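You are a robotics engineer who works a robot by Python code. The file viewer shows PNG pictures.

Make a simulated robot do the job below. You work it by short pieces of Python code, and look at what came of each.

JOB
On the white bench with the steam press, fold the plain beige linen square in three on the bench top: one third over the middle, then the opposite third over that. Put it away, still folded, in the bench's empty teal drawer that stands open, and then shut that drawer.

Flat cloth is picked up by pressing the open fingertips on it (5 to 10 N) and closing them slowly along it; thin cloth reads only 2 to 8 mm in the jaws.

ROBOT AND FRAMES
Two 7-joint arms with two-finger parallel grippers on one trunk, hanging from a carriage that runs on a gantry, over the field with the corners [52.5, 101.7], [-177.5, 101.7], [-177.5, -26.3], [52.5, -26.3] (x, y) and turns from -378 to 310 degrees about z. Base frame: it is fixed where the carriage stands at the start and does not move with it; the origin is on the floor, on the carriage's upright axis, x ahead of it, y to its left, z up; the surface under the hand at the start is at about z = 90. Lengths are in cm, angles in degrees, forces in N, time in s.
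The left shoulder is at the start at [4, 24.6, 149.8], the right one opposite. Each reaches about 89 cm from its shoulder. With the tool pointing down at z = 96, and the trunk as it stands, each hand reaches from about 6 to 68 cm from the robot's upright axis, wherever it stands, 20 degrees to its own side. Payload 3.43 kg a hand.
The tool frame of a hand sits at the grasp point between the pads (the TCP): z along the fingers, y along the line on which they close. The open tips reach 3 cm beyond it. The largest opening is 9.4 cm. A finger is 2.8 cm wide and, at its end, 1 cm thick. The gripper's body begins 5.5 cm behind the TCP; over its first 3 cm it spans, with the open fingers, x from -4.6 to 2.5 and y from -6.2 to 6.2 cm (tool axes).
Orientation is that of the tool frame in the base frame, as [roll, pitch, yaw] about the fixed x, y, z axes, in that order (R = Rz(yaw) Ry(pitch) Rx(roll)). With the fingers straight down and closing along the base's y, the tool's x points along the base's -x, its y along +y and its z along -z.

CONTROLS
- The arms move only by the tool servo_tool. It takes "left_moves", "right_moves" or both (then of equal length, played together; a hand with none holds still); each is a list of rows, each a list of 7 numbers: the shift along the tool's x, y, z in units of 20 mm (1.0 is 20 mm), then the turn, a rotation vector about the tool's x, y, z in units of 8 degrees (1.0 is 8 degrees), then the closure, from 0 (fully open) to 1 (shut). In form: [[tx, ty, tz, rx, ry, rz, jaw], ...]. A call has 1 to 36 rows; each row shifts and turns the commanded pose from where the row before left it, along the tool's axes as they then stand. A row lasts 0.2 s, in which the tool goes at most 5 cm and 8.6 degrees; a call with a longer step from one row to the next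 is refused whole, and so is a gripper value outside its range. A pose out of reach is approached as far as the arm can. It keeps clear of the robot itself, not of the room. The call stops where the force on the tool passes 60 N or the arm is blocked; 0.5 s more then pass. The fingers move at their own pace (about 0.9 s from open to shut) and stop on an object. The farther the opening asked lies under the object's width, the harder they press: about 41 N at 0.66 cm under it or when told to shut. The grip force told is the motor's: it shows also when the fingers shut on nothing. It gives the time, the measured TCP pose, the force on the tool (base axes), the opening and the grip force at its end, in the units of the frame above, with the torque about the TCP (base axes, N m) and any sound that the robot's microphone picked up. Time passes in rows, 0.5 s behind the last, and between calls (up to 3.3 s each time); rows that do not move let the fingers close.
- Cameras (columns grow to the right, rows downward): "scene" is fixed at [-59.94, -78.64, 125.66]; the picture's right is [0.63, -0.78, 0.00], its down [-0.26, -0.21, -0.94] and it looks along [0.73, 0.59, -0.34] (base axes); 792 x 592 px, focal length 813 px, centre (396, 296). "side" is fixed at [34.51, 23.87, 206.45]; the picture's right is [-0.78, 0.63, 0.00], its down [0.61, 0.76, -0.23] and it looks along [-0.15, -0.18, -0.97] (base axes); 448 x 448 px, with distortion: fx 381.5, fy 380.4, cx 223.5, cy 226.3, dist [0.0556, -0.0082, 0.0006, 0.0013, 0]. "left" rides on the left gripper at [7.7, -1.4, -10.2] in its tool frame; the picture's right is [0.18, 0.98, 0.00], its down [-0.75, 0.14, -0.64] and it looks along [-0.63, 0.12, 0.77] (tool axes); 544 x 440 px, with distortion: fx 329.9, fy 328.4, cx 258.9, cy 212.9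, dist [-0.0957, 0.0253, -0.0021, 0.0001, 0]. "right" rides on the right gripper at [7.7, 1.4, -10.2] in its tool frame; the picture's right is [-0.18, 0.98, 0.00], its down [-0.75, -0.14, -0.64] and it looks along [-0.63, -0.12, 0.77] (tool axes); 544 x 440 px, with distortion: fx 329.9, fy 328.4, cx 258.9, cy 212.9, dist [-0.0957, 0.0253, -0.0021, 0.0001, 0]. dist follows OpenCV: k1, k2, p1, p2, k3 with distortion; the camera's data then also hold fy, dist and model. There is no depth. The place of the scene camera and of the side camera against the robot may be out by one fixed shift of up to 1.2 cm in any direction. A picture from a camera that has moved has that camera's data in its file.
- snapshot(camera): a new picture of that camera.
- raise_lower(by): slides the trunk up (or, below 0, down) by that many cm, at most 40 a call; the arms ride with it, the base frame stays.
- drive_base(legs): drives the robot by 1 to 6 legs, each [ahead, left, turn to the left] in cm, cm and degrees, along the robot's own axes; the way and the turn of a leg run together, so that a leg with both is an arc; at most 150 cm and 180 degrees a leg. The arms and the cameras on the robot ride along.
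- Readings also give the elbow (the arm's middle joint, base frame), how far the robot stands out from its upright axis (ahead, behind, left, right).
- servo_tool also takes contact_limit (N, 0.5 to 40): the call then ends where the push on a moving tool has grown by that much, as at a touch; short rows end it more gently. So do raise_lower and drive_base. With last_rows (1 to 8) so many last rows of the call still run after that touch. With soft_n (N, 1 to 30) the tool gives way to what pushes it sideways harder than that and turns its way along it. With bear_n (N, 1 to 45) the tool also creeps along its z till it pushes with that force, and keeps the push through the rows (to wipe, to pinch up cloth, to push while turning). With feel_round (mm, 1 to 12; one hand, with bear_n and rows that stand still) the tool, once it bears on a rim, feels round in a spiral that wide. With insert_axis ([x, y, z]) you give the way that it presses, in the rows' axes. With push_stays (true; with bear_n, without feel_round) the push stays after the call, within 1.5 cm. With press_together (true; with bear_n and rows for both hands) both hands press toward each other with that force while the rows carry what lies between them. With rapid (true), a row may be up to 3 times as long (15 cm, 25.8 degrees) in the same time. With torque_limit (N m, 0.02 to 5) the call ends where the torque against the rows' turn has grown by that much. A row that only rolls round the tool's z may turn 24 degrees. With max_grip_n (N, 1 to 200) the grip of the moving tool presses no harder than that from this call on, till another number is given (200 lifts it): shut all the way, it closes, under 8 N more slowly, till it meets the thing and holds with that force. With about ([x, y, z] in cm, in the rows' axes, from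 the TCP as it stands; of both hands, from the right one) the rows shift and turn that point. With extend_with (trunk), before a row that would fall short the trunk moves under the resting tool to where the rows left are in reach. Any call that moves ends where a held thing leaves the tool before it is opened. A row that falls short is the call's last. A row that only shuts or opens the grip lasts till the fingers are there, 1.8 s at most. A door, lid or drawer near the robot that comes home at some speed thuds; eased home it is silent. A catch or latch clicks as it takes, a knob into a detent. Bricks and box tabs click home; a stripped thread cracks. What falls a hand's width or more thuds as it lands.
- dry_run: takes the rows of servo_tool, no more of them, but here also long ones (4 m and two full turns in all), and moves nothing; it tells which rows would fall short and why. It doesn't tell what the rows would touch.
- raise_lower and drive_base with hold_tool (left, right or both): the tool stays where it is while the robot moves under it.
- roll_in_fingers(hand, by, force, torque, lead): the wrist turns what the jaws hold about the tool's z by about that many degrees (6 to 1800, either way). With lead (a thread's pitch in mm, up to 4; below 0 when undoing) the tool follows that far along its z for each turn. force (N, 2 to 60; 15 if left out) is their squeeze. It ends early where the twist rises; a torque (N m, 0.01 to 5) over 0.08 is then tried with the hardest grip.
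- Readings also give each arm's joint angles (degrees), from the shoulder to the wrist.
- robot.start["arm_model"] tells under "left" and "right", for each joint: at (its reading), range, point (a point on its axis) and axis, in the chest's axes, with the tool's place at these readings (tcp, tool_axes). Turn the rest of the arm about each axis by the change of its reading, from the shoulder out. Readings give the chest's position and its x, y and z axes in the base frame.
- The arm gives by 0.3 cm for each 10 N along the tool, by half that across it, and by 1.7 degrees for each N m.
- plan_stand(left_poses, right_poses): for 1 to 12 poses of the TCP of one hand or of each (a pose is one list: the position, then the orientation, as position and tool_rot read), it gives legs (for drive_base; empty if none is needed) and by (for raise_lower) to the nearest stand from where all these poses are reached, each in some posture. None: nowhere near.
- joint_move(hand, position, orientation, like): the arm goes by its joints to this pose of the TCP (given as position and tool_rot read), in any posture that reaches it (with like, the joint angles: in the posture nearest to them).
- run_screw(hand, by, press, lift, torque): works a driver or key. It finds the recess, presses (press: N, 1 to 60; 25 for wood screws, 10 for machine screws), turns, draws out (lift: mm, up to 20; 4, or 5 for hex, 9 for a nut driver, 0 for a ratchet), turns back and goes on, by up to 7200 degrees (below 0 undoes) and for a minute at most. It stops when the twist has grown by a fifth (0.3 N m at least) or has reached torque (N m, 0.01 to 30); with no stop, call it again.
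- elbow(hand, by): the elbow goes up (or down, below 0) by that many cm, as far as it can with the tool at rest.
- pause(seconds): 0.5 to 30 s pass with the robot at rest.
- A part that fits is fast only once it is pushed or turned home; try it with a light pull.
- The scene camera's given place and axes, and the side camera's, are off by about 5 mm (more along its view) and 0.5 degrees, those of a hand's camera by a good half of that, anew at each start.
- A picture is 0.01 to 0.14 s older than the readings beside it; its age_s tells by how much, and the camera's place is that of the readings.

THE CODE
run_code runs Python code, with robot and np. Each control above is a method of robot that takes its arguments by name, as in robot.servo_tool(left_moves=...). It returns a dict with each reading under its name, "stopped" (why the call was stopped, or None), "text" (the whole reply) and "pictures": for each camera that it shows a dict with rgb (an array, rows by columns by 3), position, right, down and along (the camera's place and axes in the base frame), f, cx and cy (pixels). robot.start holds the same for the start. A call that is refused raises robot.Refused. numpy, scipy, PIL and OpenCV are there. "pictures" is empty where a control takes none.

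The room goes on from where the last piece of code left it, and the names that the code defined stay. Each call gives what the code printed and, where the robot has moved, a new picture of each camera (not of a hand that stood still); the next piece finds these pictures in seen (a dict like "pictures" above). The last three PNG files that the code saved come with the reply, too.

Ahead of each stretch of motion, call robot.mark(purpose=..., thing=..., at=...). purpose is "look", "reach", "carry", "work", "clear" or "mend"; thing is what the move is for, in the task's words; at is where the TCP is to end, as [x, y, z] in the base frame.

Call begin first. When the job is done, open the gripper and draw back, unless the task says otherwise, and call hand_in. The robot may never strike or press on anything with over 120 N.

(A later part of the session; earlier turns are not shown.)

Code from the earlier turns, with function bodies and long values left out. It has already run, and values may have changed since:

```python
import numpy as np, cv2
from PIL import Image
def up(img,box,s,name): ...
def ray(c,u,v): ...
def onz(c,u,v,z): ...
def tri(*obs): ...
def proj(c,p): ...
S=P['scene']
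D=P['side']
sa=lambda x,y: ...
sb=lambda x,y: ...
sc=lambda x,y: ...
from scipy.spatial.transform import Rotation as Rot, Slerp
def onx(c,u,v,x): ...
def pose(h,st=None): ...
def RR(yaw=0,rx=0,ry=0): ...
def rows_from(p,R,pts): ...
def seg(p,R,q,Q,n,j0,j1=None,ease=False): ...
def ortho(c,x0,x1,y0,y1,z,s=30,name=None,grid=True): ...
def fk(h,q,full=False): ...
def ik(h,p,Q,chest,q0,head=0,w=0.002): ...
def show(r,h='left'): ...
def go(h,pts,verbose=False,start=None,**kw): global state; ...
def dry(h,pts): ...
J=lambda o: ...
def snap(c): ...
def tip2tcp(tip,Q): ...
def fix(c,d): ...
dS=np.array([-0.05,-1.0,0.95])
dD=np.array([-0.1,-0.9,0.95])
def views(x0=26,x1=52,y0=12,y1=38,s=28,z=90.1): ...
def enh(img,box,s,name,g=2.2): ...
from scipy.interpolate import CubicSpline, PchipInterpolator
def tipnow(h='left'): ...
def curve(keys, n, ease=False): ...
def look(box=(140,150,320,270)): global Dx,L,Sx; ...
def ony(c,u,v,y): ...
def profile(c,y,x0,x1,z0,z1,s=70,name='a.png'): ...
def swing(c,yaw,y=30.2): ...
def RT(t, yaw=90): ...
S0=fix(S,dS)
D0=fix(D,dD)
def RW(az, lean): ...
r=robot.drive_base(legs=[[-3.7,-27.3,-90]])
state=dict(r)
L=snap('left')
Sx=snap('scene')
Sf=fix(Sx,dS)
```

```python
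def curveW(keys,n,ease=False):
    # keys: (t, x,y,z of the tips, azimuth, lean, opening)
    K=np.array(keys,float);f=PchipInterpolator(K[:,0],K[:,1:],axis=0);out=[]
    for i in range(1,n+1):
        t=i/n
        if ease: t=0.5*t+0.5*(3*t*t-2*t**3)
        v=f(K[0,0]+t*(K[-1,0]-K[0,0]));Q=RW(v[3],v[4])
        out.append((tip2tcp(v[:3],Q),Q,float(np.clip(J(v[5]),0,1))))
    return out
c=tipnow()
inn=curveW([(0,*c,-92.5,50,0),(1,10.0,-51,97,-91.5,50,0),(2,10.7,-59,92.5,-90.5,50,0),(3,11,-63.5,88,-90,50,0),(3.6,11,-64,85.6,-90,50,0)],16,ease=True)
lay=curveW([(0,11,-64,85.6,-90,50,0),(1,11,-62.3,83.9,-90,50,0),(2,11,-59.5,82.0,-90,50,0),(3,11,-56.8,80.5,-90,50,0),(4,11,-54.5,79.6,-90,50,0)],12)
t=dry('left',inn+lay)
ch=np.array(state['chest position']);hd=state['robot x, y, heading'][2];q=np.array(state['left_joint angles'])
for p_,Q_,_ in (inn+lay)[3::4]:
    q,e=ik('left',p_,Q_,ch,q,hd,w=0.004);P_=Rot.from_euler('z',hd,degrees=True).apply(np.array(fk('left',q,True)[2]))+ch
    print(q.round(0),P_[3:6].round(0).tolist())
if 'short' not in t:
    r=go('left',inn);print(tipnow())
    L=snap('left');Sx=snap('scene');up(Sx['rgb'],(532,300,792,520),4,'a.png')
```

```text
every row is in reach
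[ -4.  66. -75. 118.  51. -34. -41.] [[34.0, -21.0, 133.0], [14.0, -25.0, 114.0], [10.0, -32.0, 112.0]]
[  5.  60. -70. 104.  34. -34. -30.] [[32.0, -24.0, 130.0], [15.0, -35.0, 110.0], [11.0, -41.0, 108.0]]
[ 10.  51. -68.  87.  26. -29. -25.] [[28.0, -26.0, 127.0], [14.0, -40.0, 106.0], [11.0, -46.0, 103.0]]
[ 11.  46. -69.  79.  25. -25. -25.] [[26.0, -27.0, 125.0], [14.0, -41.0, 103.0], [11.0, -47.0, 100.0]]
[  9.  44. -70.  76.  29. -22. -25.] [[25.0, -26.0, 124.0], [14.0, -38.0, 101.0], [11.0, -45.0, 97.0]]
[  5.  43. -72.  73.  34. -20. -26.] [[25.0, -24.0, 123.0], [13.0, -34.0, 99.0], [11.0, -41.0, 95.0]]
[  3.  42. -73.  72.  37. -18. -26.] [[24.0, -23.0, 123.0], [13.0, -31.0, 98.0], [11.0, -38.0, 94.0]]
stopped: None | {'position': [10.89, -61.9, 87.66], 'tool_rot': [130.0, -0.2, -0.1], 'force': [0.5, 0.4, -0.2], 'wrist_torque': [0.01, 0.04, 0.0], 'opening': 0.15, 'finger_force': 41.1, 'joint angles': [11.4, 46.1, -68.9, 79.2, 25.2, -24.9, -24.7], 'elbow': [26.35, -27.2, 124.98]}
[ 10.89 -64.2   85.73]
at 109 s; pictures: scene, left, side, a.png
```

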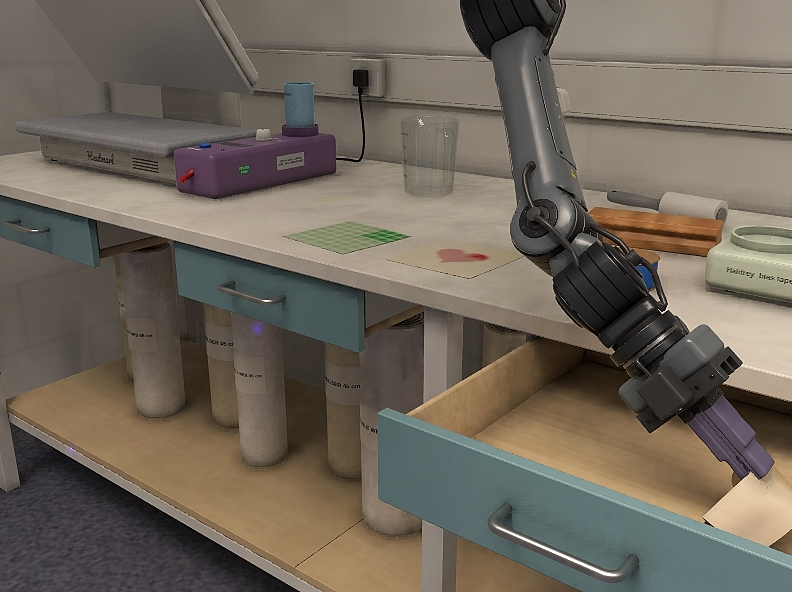

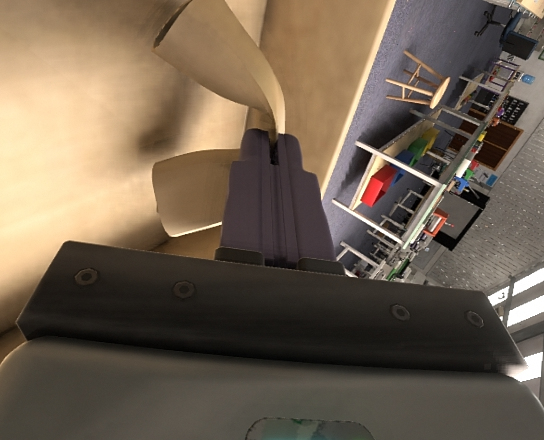

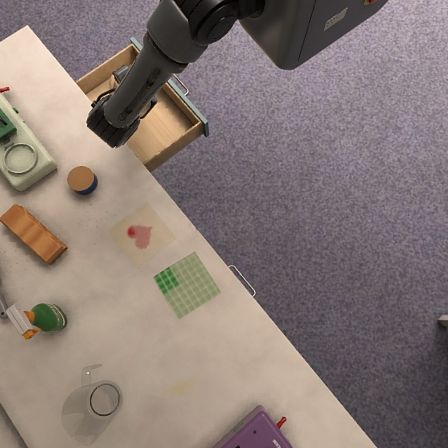

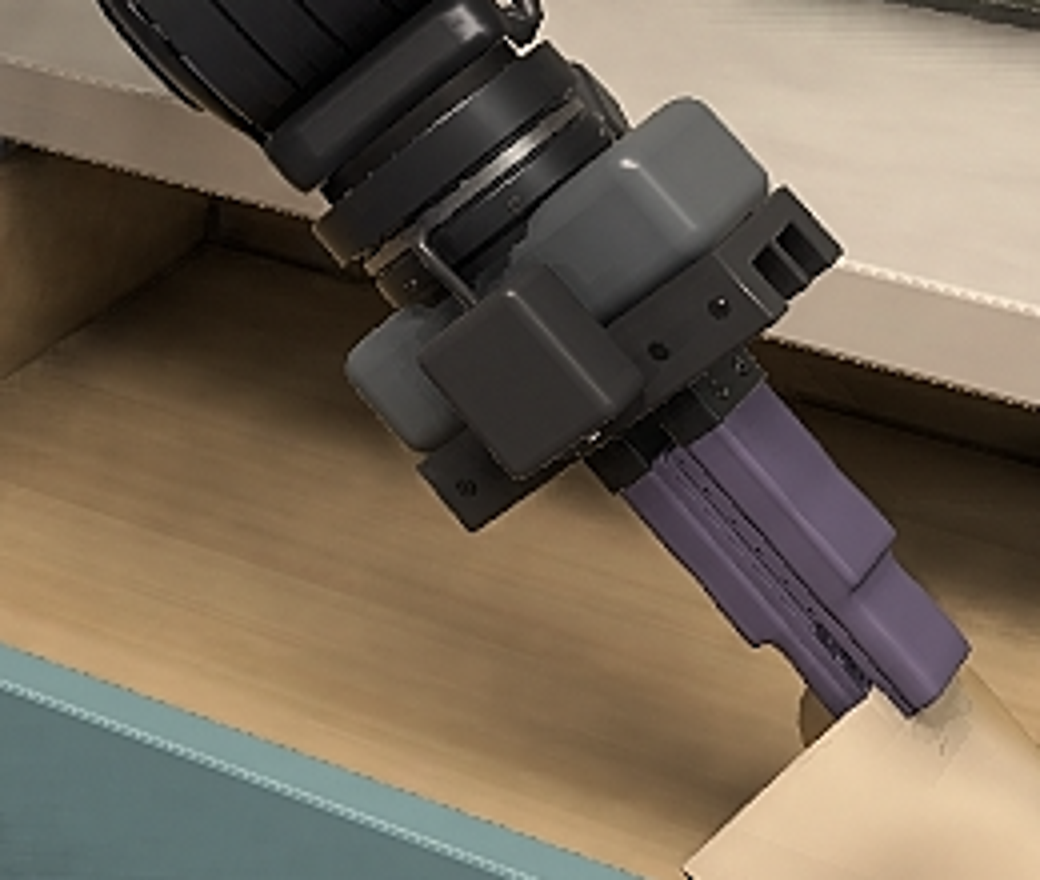

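```python
c=tipnow()
lay=curveW([(0,*c,-90,50,0),(1,11,-62.6,84.1,-90,50,0),(2,11,-60.3,82.4,-90,50,0),(3,11,-57.9,81.0,-90,50,0)],9)
r=go('left',lay,contact_limit=4);print(tipnow())
L=snap('left');Sx=snap('scene');up(Sx['rgb'],(532,330,792,550),4,'a.png');up(L['rgb'],(120,0,400,270),3,'b.png')
```

```text
stopped: None | {'position': [11.03, -55.29, 82.7], 'tool_rot': [129.9, 0.1, 0.2], 'force': [0.4, -0.5, -0.2], 'wrist_torque': [-0.03, 0.02, 0.01], 'opening': 0.15, 'finger_force': 41.2, 'joint angles': [5.1, 42.4, -71.2, 73.0, 33.8, -19.3, -25.6], 'elbow': [24.31, -24.38, 122.82]}
[ 11.03 -57.59  80.78]
at 113 s; pictures: scene, left, side, a.png, b.png
```

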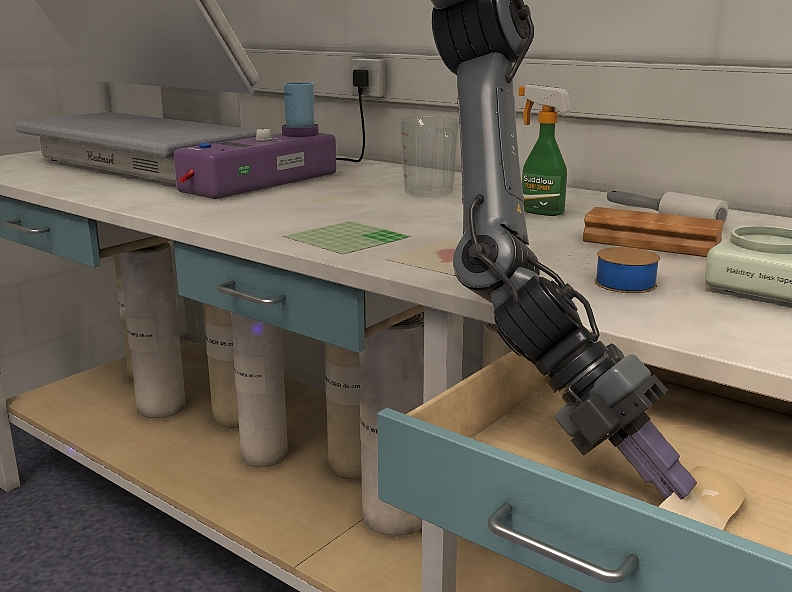

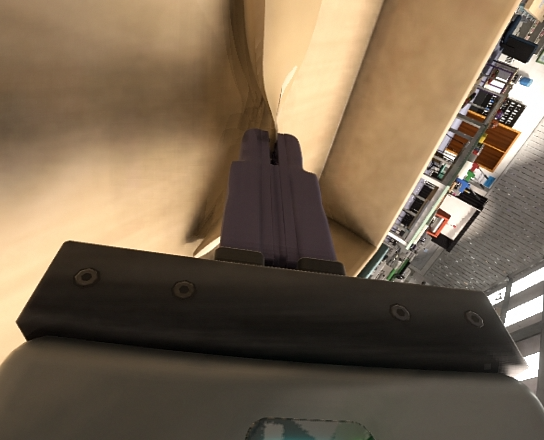

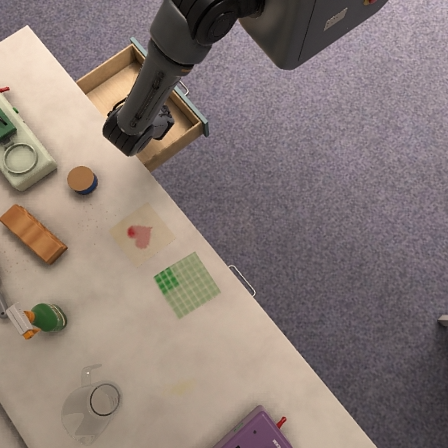

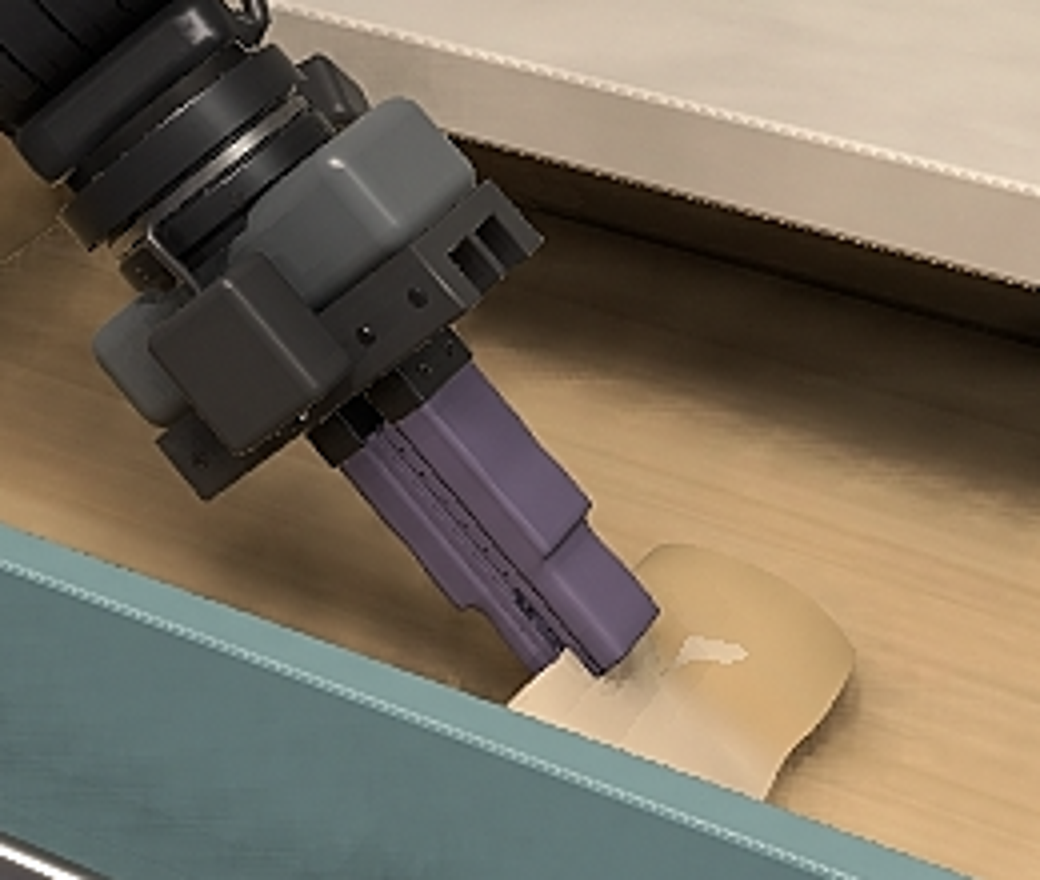

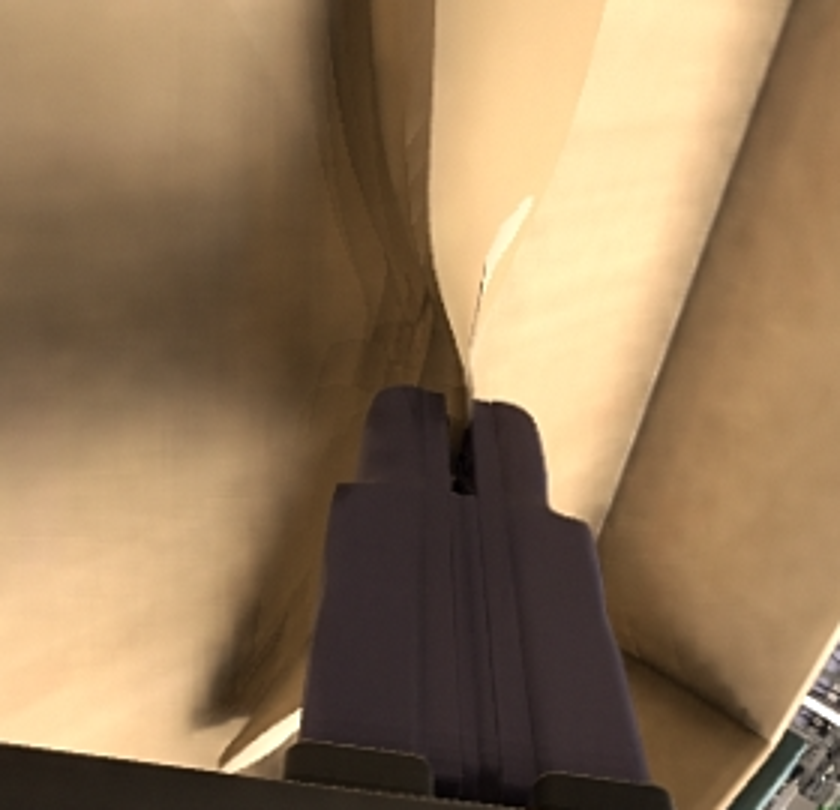

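```python
c=tipnow()
lay=curveW([(0,*c,-90,50,0),(1,11,-56.4,80.0,-90,50,0),(2,11,-55.6,79.4,-90,50,0),(3,11,-55.3,79.1,-90,50,0)],6)
r=go('left',lay,contact_limit=2.5);print(r['text'].splitlines()[-1]);print(tipnow())
L=snap('left');Sx=snap('scene');up(Sx['rgb'],(532,330,792,550),4,'a.png');up(L['rgb'],(120,0,400,270),3,'b.png')
```

```text
stopped: None | {'position': [10.99, -53.27, 81.0], 'tool_rot': [129.8, 0.1, 0.2], 'force': [-0.4, 0.0, 0.0], 'wrist_torque': [-0.06, 0.04, 0.05], 'opening': 0.16, 'finger_force': 41.0, 'joint angles': [3.2, 40.4, -71.8, 69.6, 36.3, -16.9, -25.5], 'elbow': [23.7, -23.4, 122.19]}
chest axes: [[-0.0454, -0.999, 0.0001], [0.999, -0.0454, 0.0], [0.0, 0.0001, 1.0]]
[ 10.99 -55.57  79.08]
at 116 s; pictures: scene, left, side, a.png, b.png
```

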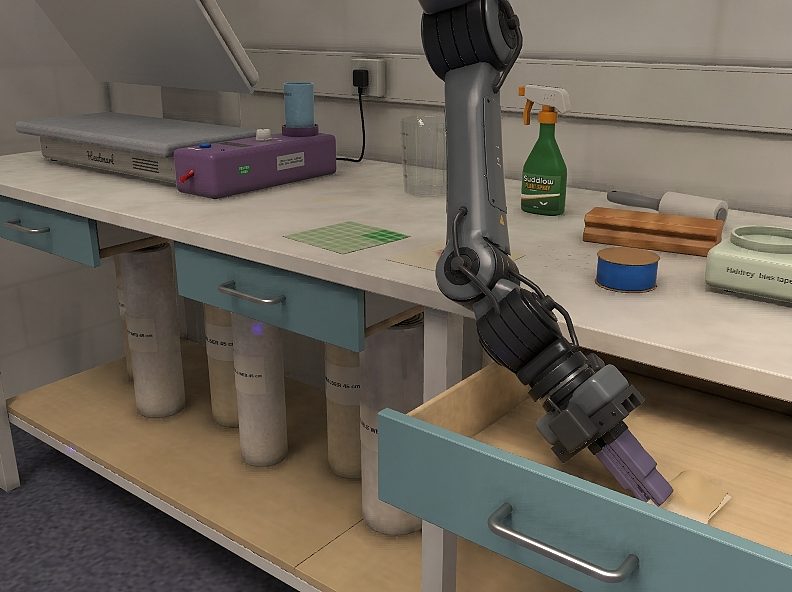

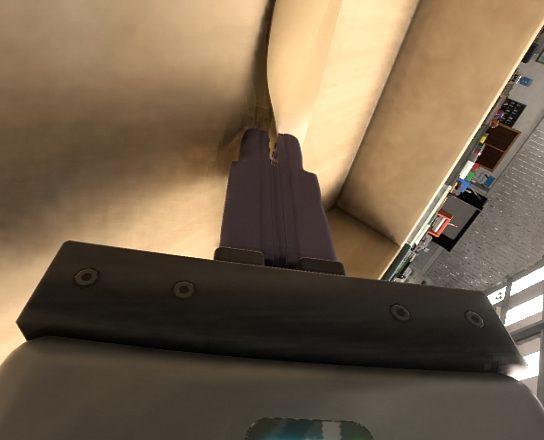

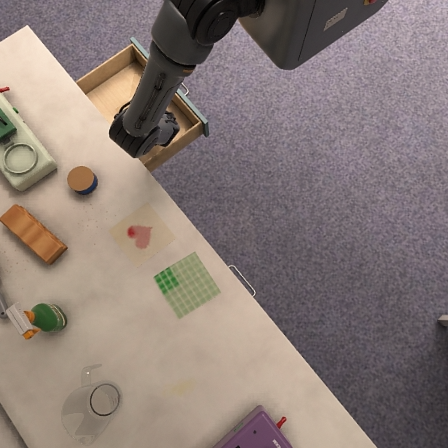

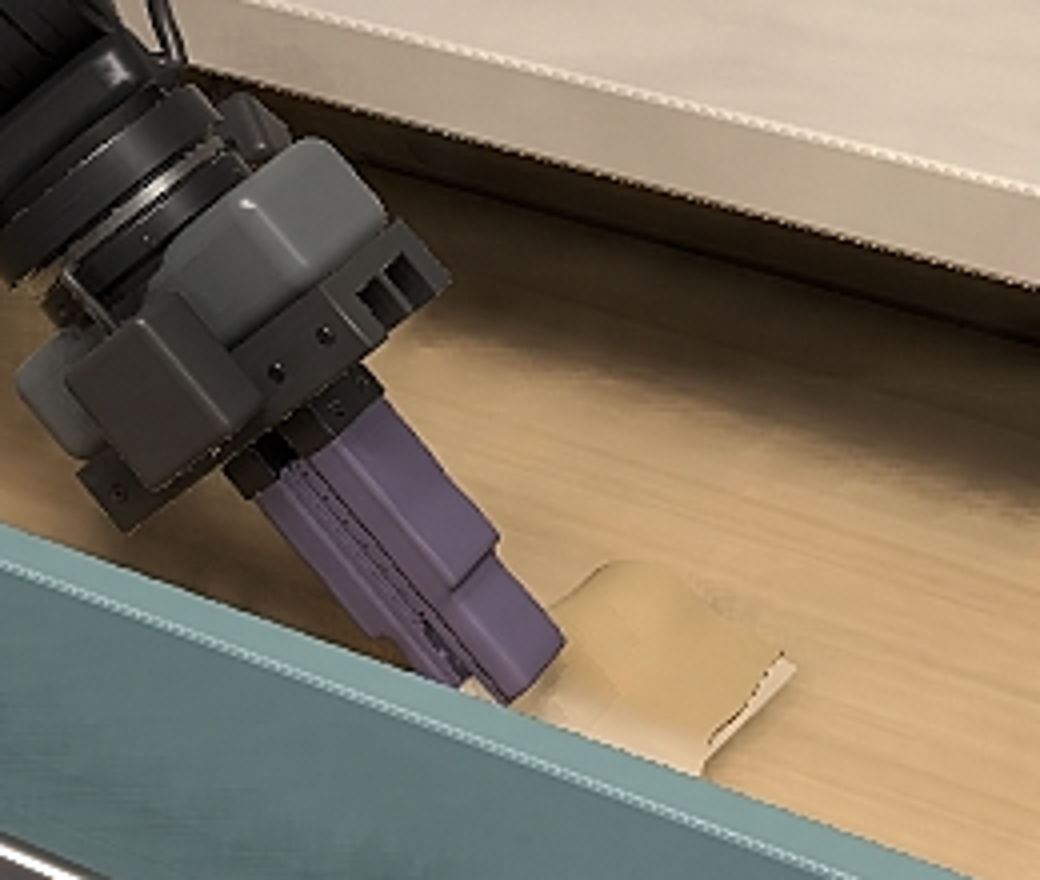

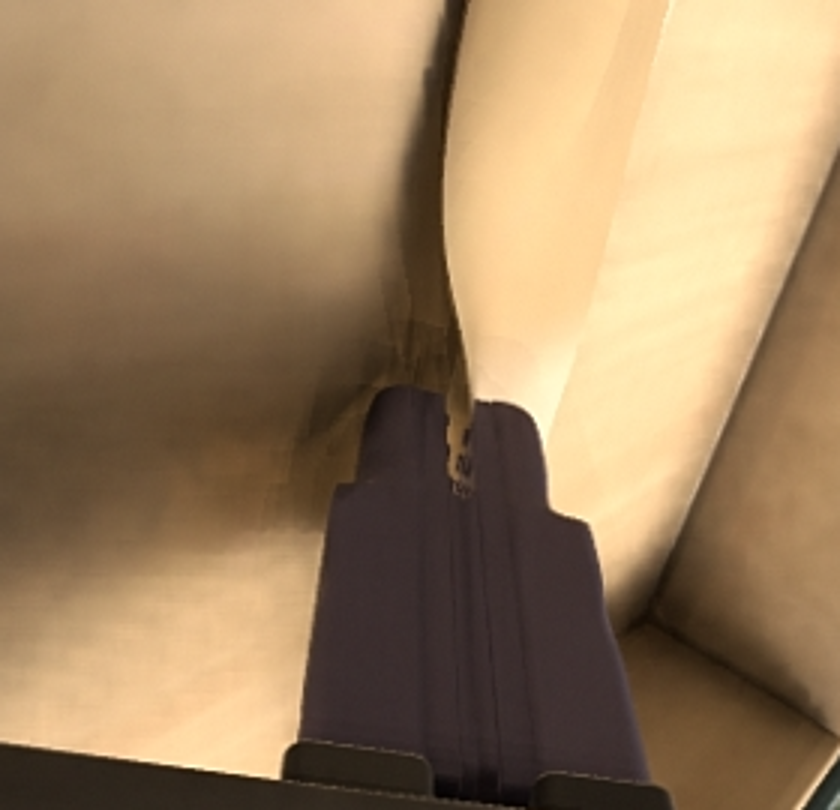

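```python
robot.mark(purpose='clear',thing='let go of the folded linen square in the drawer',at=[8.0,-48.5,93.0])
c=tipnow();x=c[0];y=c[1];z=c[2]
keys=[(0,*c,-90,50,0),(1,x,y-0.1,z+0.12,-90,50,0.8),(2,x,y-0.3,z+0.38,-90,50,1.4),(3,x,y-0.3,z+0.45,-90,50,1.4),(4,x,y+0.4,z+0.45,-90,50,1.4),(5,x,y+1.3,z+0.55,-90,50,1.4),(6,x,y+2.2,z+1.0,-90,49,1.4),(7,x,y+2.9,z+2.6,-90,46,1.4),(8,x-0.3,y+3.5,z+5.2,-88,42,1.2),(9,x-1,y+4,z+8,-84,38,1.0),(10,x-2,y+4.5,z+10.3,-79,35,0.8),(11,x-3,y+5,z+11.5,-75,33,0.6)]
pts=curveW(keys,11)
t=dry('left',pts)
if 'short' not in t:
    r=go('left',pts);print(tipnow())
    L=snap('left');Sx=snap('scene');Dx=snap('side');up(Sx['rgb'],(592,400,792,550),5,'a.png');up(L['rgb'],(200,0,544,300),3,'b.png')
    a=ortho(L,-2,26,-70,-44,78.3,26);b=ortho(fix(Dx,dD),-2,26,-70,-44,78.3,26);Image.fromarray(np.hstack([a,b])).save('c.png')
```

```text
every row is in reach
stopped: None | {'position': [7.56, -49.02, 93.33], 'tool_rot': [147.1, 0.1, 14.9], 'force': [0.9, -0.9, 0.6], 'wrist_torque': [-0.03, 0.0, 0.01], 'opening': 0.57, 'finger_force': 0.0, 'joint angles': [0.4, 55.8, -64.2, 110.7, 21.4, -57.4, -16.2], 'elbow': [30.36, -22.46, 128.38]}
[  7.97 -50.6   90.81]
at 119 s; pictures: scene, left, side, a.png, b.png, c.png
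```

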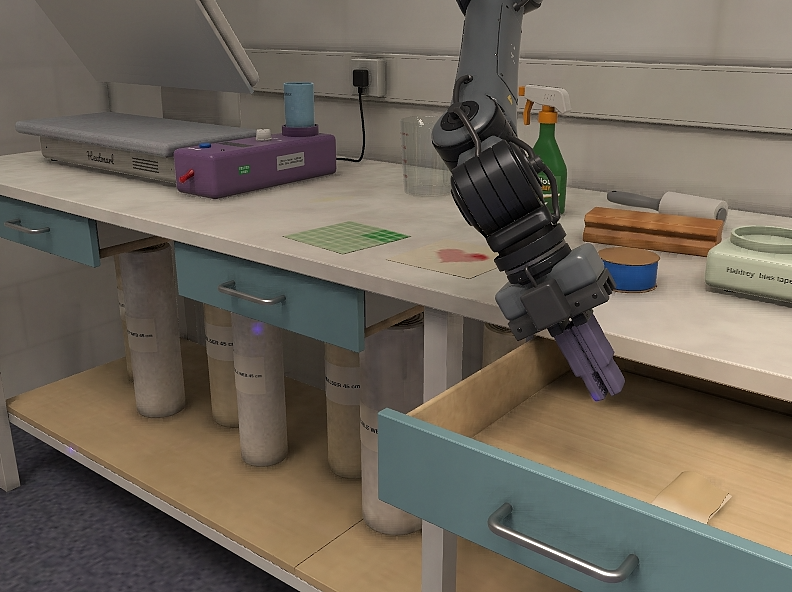

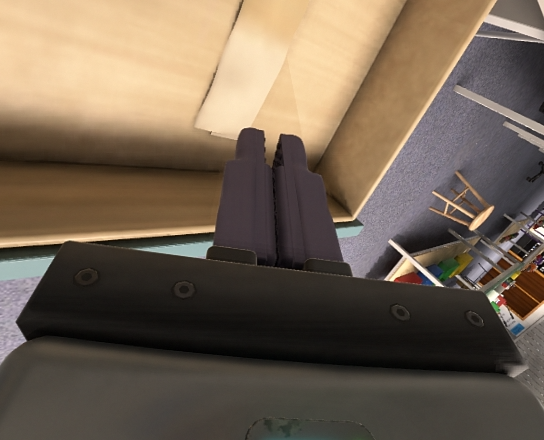

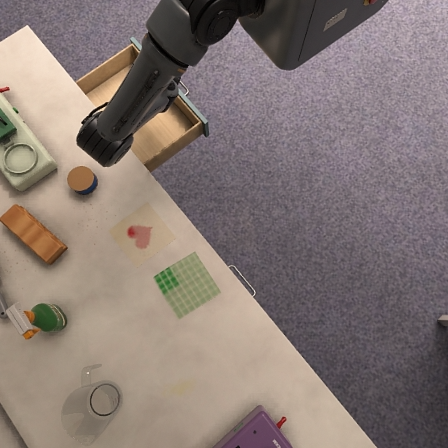

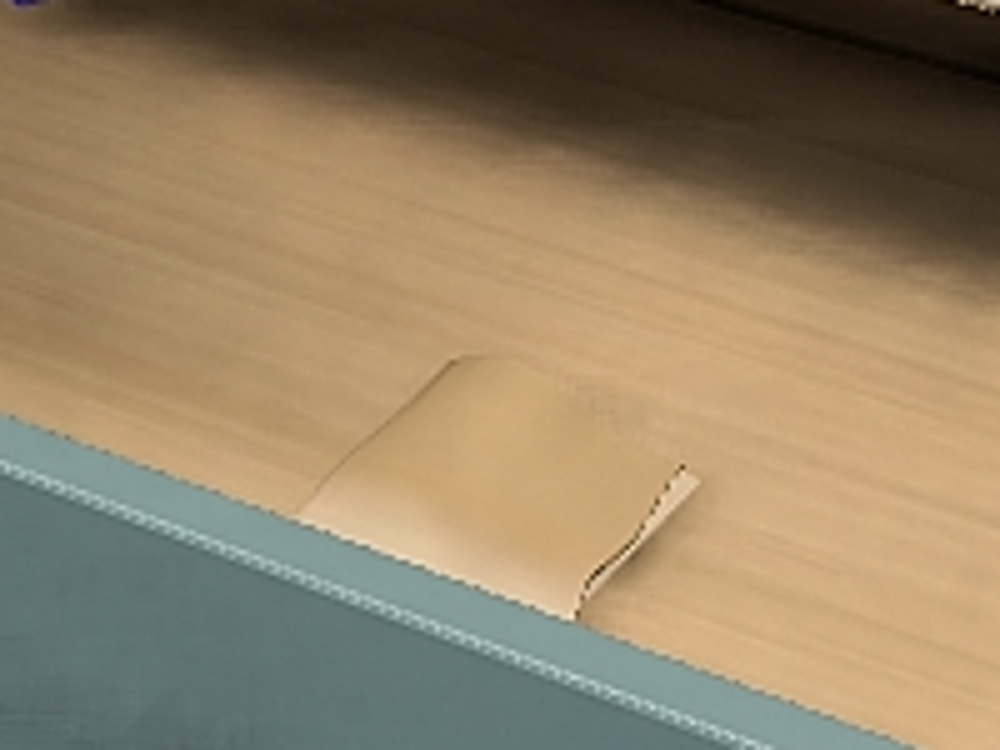

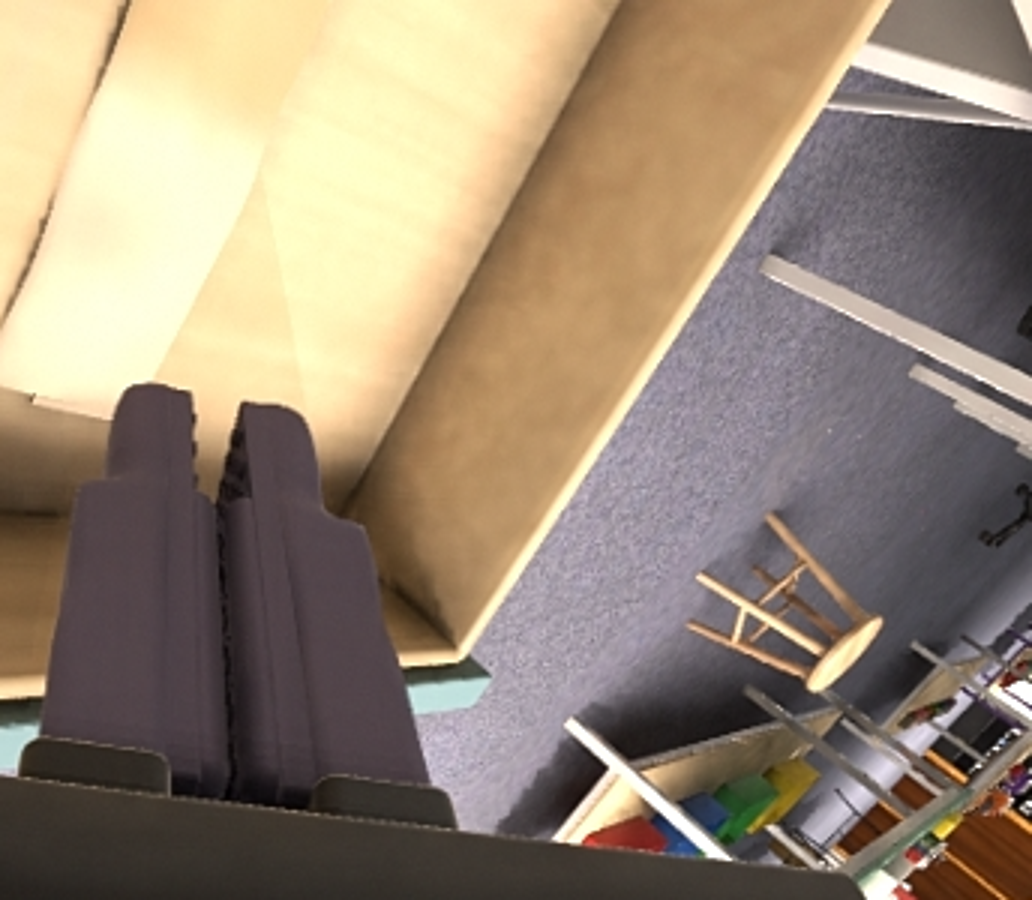

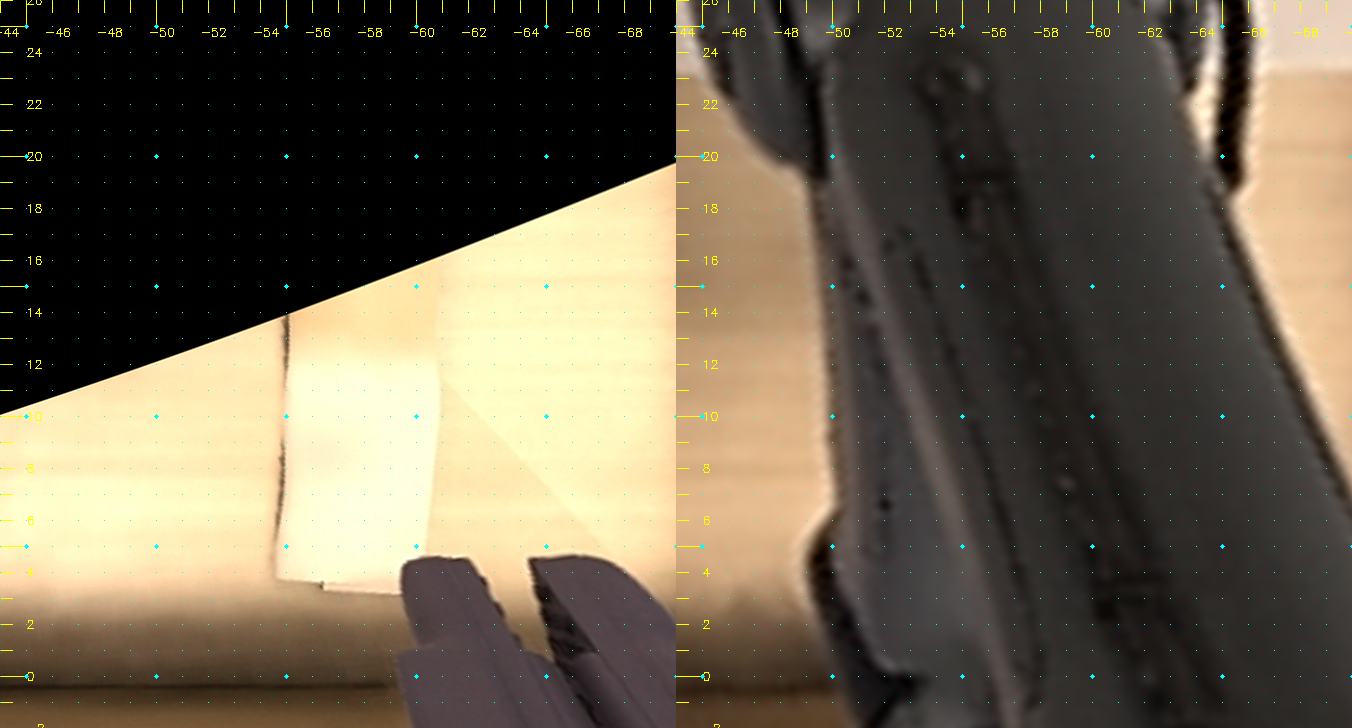

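```python
c=tipnow()
toF=curveW([(0,*c,-75,33,0.57),(1,3,-48.3,92,-55,38,0.3),(2,-3,-46,91.7,-35,44,0.3),(3,-7,-44.5,88.5,-17,50,0.3),(4,-7.3,-44,84.2,-4,54,0.3),(5,-4.8,-44,81.8,0,55,0.3)],16)
push=curveW([(0,-4.8,-44,81.8,0,55,0.3),(1,25.5,-44,81.8,0,55,0.3)],16)
print(np.abs(np.array(rows_from(*pose('left'),toF))).max(0))
t=dry('left',toF+push)
```

```text
[0.7  0.96 0.63 0.25 0.53 0.65 0.97]
every row is in reach
at 119 s; pictures: scene, side
```

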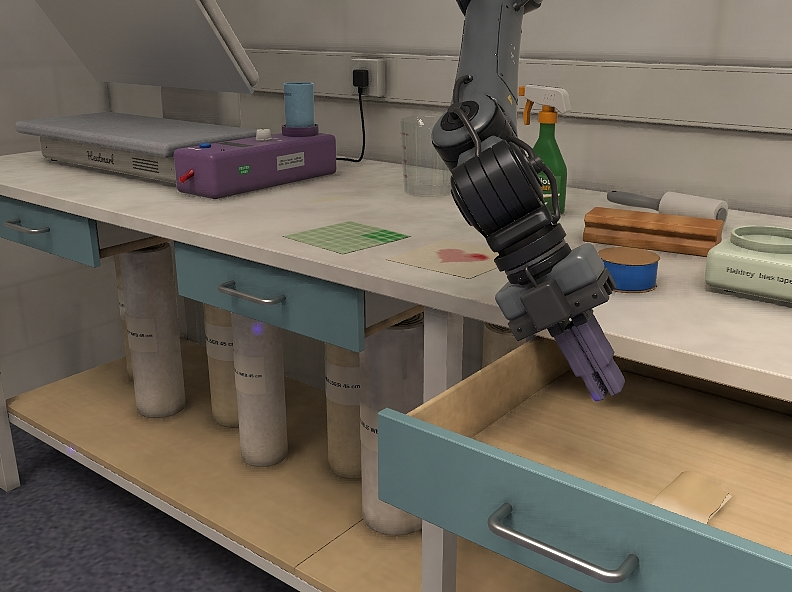

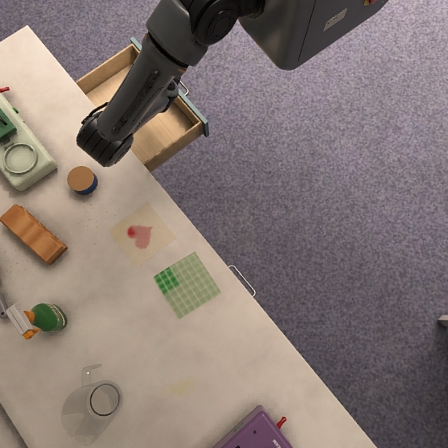

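```python
robot.mark(purpose='reach',thing='front of the open teal drawer',at=[-7.3,-44,83.5])
r=go('left',toF);print(tipnow())
Dx=snap('side');ortho(fix(Dx,dD),-4,26,-76,-32,78.3,22,'c.png');
```

```text
stopped: None | {'position': [-7.21, -43.84, 83.52], 'tool_rot': [124.9, -0.5, 90.0], 'force': [-0.2, -0.1, 0.0], 'wrist_torque': [0.01, 0.0, -0.01], 'opening': 0.42, 'finger_force': 0.0, 'joint angles': [18.4, -0.3, -85.1, 45.5, 33.1, -105.8, 41.0], 'elbow': [0.35, -30.33, 117.92]}
[ -4.75 -43.83  81.8 ]
at 123 s; pictures: scene, left, side, c.png
```

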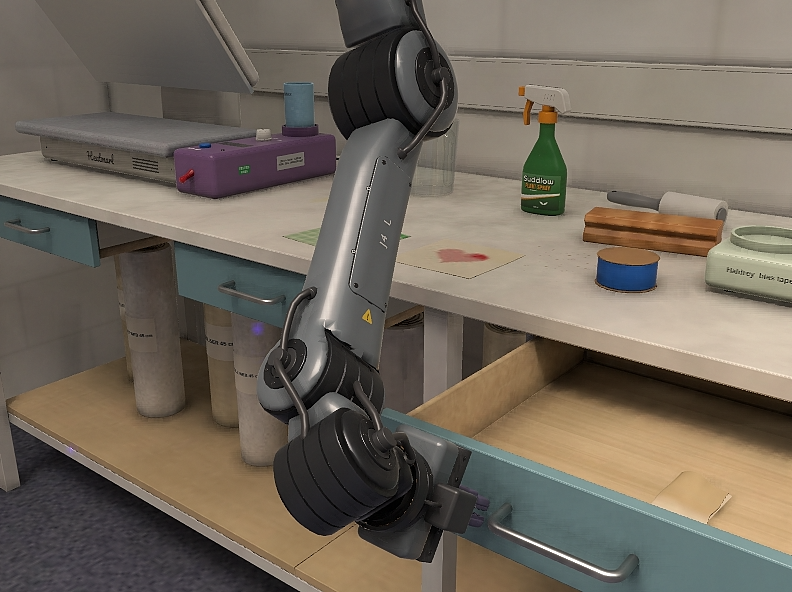

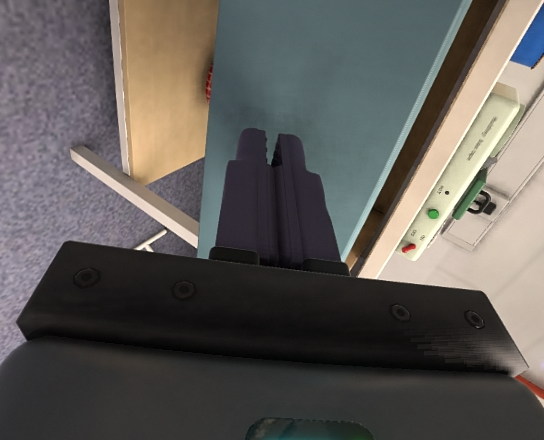

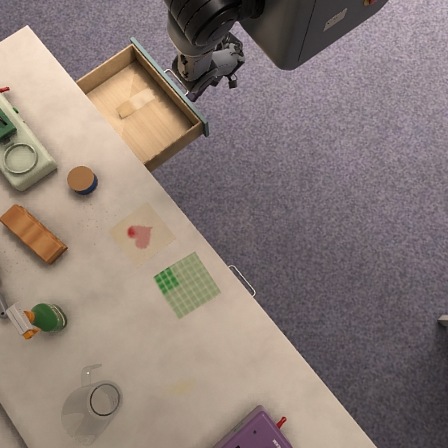

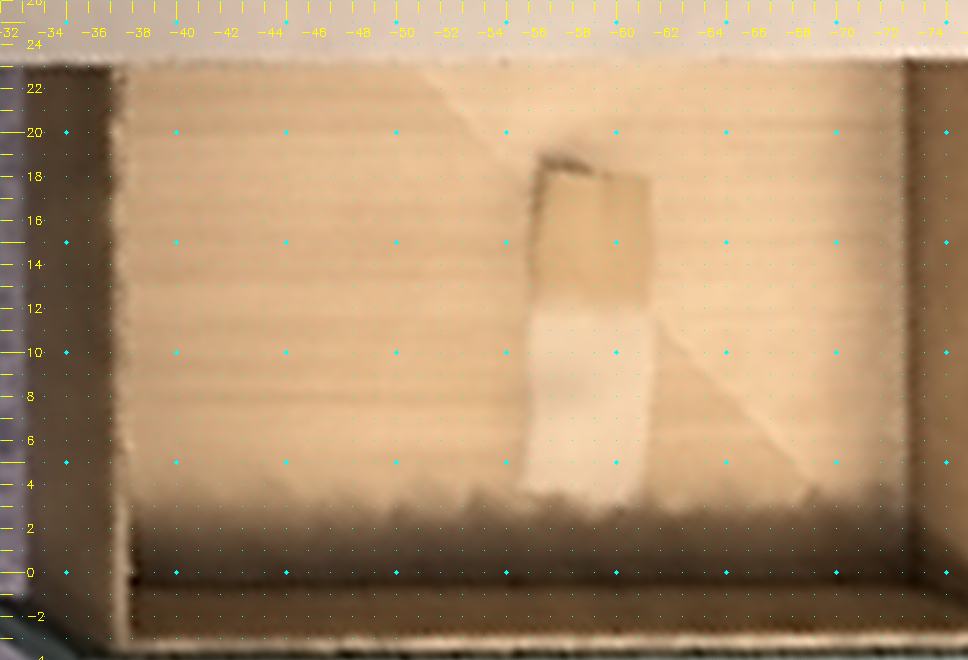

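```python
robot.mark(purpose='work',thing='shut the teal drawer',at=[22.3,-43.9,83.5])
c=tipnow()
steps=np.array([0.5,0.5,0.4,0.4,0.5,0.7,1.0,1.3]+[1.5]*11+[1.2,0.9,0.7,0.5])
xs=c[0]+np.cumsum(steps);print(xs[-1])
Q=RW(0,55)
pts=[(tip2tcp([x,-43.85,81.8],Q),Q,J(0.3)) for x in xs]
r=go('left',pts,True);print(tipnow())
```

```text
20.350455627621315
clock: 127.7
left_position: [17.88, -43.98, 83.49]
left_tool_rot: [125.0, 0.1, 90.0]
left_force: [-2.1, -0.3, 0.6]
left_wrist_torque: [-0.02, 0.01, -0.02]
left_opening: 0.41
left_finger_force: 0.1
left_joint angles: [11.0, 32.2, -75.6, 68.4, 37.1, -94.0, 32.4]
left_elbow: [19.17, -27.4, 119.94]
right_position: [-68.19, -54.4, 110.69]
right_tool_rot: [-179.9, 0.0, 87.4]
right_force: [-0.7, -0.7, 0.2]
right_wrist_torque: [-0.03, 0.04, 0.01]
right_opening: 9.4
right_finger_force: 0.0
right_joint angles: [45.1, 69.9, -54.6, 95.8, -83.8, -14.8, 110.5]
right_elbow: [-76.77, -27.58, 141.29]
left joints allow a turn about the tool's z of: [330.0, -220.0]
trunk travel left (down, up): [-65.1, 13.0]
robot x, y, heading: [-20.48, -14.79, -92.5]
stands out: [47.6, 9.4, 47.9, 62.9]
chest position: [-20.31, -14.75, 149.68]
chest axes: [[-0.0455, -0.999, -0.0001], [0.999, -0.0455, -0.0003], [0.0003, -0.0001, 1.0]]
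[ 20.34 -43.98  81.77]
at 128 s; pictures: scene, left, side
```

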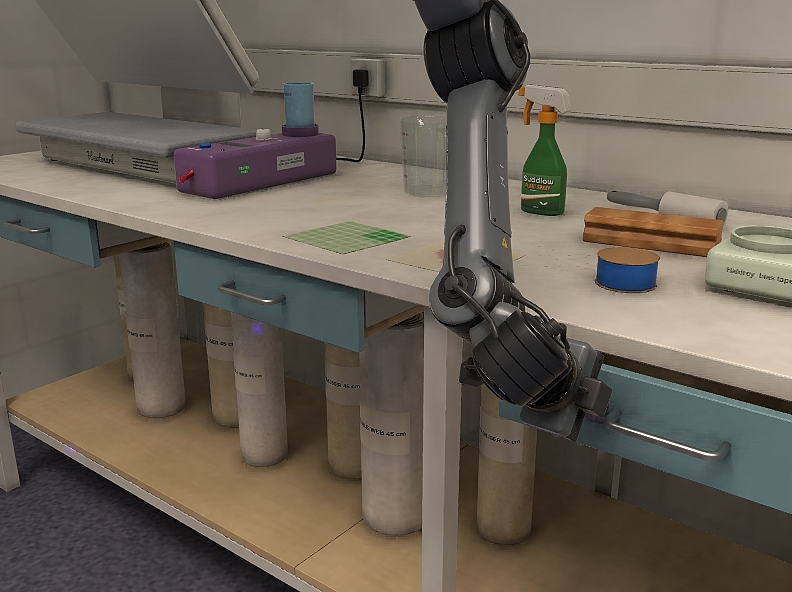

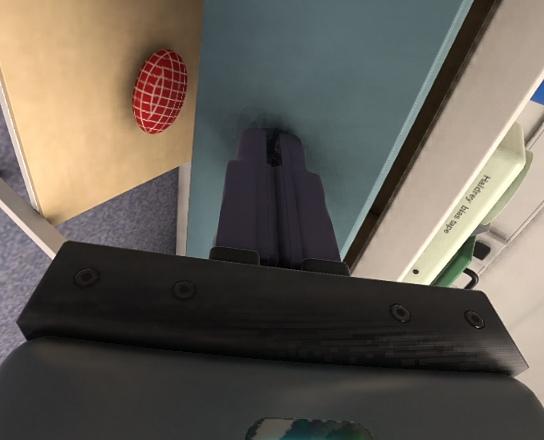

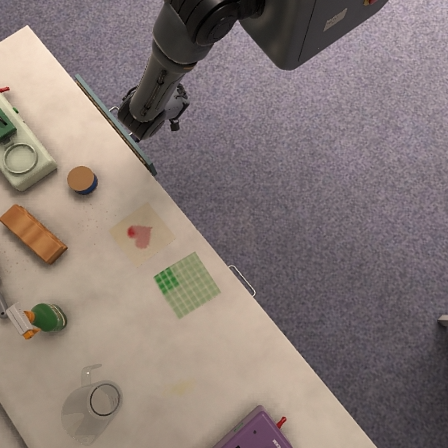

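```python
c=tipnow()
steps=np.array([0.45]*6+[0.3]*4+[0.2]*9)
xs=c[0]+np.cumsum(steps);print(xs[-1])
pts=[(tip2tcp([x,c[1],c[2]],Q),Q,J(0.3)) for x in xs]
r=go('left',pts,True,contact_limit=9);print(tipnow())
```

```text
26.03745613286698
clock: 131.2
left_position: [22.09, -43.89, 83.4]
left_tool_rot: [125.1, 0.2, 90.1]
left_force: [-2.6, 1.1, 0.7]
left_wrist_torque: [0.0, -0.04, 0.03]
left_opening: 0.41
left_finger_force: 0.0
left_joint angles: [8.2, 35.2, -70.5, 68.3, 36.0, -89.5, 30.6]
left_elbow: [20.74, -25.76, 120.92]
right_position: [-68.19, -54.41, 110.69]
right_tool_rot: [-179.9, 0.0, 87.4]
right_force: [-0.1, 0.3, -1.0]
right_wrist_torque: [-0.01, 0.01, 0.01]
right_opening: 9.4
right_finger_force: 0.1
right_joint angles: [45.1, 69.9, -54.6, 95.8, -83.8, -14.8, 110.5]
right_elbow: [-76.77, -27.58, 141.29]
left joints allow a turn about the tool's z of: [340.0, -220.0]
trunk travel left (down, up): [-65.0, 13.1]
robot x, y, heading: [-20.47, -14.79, -92.5]
stands out: [47.6, 9.4, 49.6, 62.9]
chest position: [-20.32, -14.75, 149.67]
chest axes: [[-0.0454, -0.999, -0.0001], [0.999, -0.0454, -0.0004], [0.0004, -0.0001, 1.0]]
stopped in row 15 (left hand): the force on the tool changed by as much as was asked; the commanded pose now lies on the row's line, as far along as the tool got
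[ 24.54 -43.89  81.67]
at 131 s; pictures: scene, left, side
```

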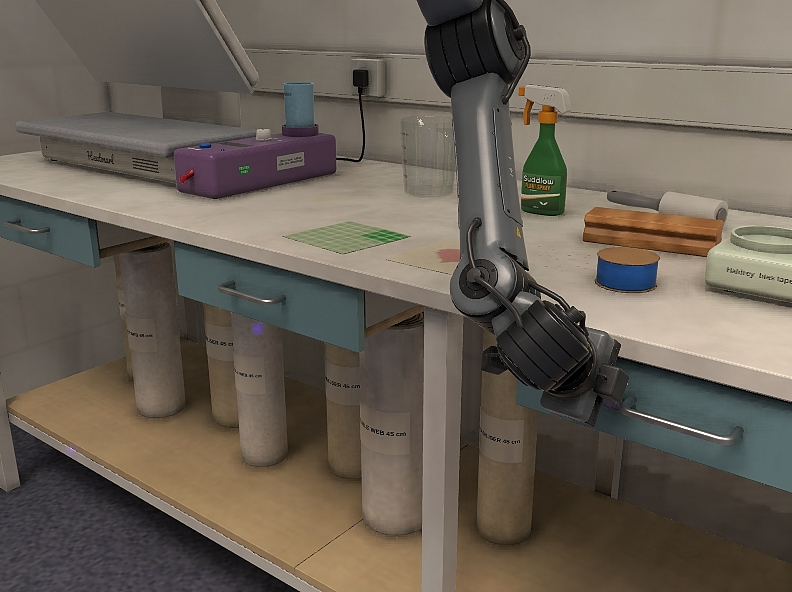

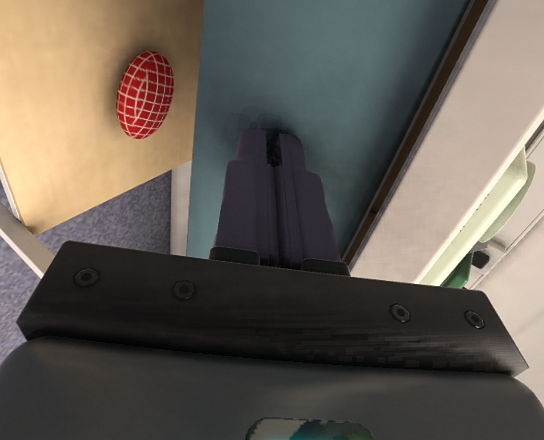

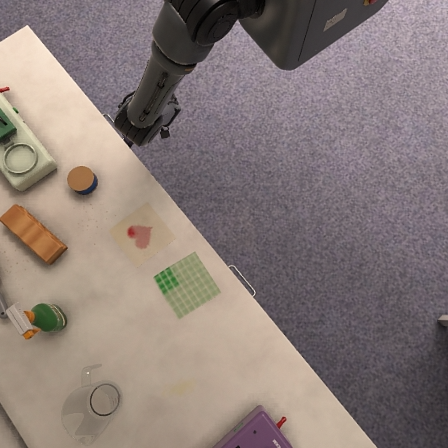

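```python
Sx=snap('scene');Dx=snap('side');Sf=fix(Sx,dS);Df=fix(Dx,dD)
def onzl(c,pts,z): return [onz(c,*p,z).round(2).tolist() for p in pts]
a=ortho(Df,16,30,-66,-40,82.5,30);b=ortho(Df,16,30,5,31,82.5,30);Image.fromarray(np.vstack([a,b])).save('c.png')
a=ortho(Sf,16,30,-66,-40,82.5,30);b=ortho(Sf,16,30,5,31,82.5,30);Image.fromarray(np.vstack([a,b])).save('a.png')
a=ortho(Sf,18,32,-66,-28,76.8,24);b=ortho(Sf,18,32,-6,32,76.8,24);Image.fromarray(np.vstack([a,b])).save('b.png')
```

```text
at 131 s; pictures: c.png, a.png, b.png
```

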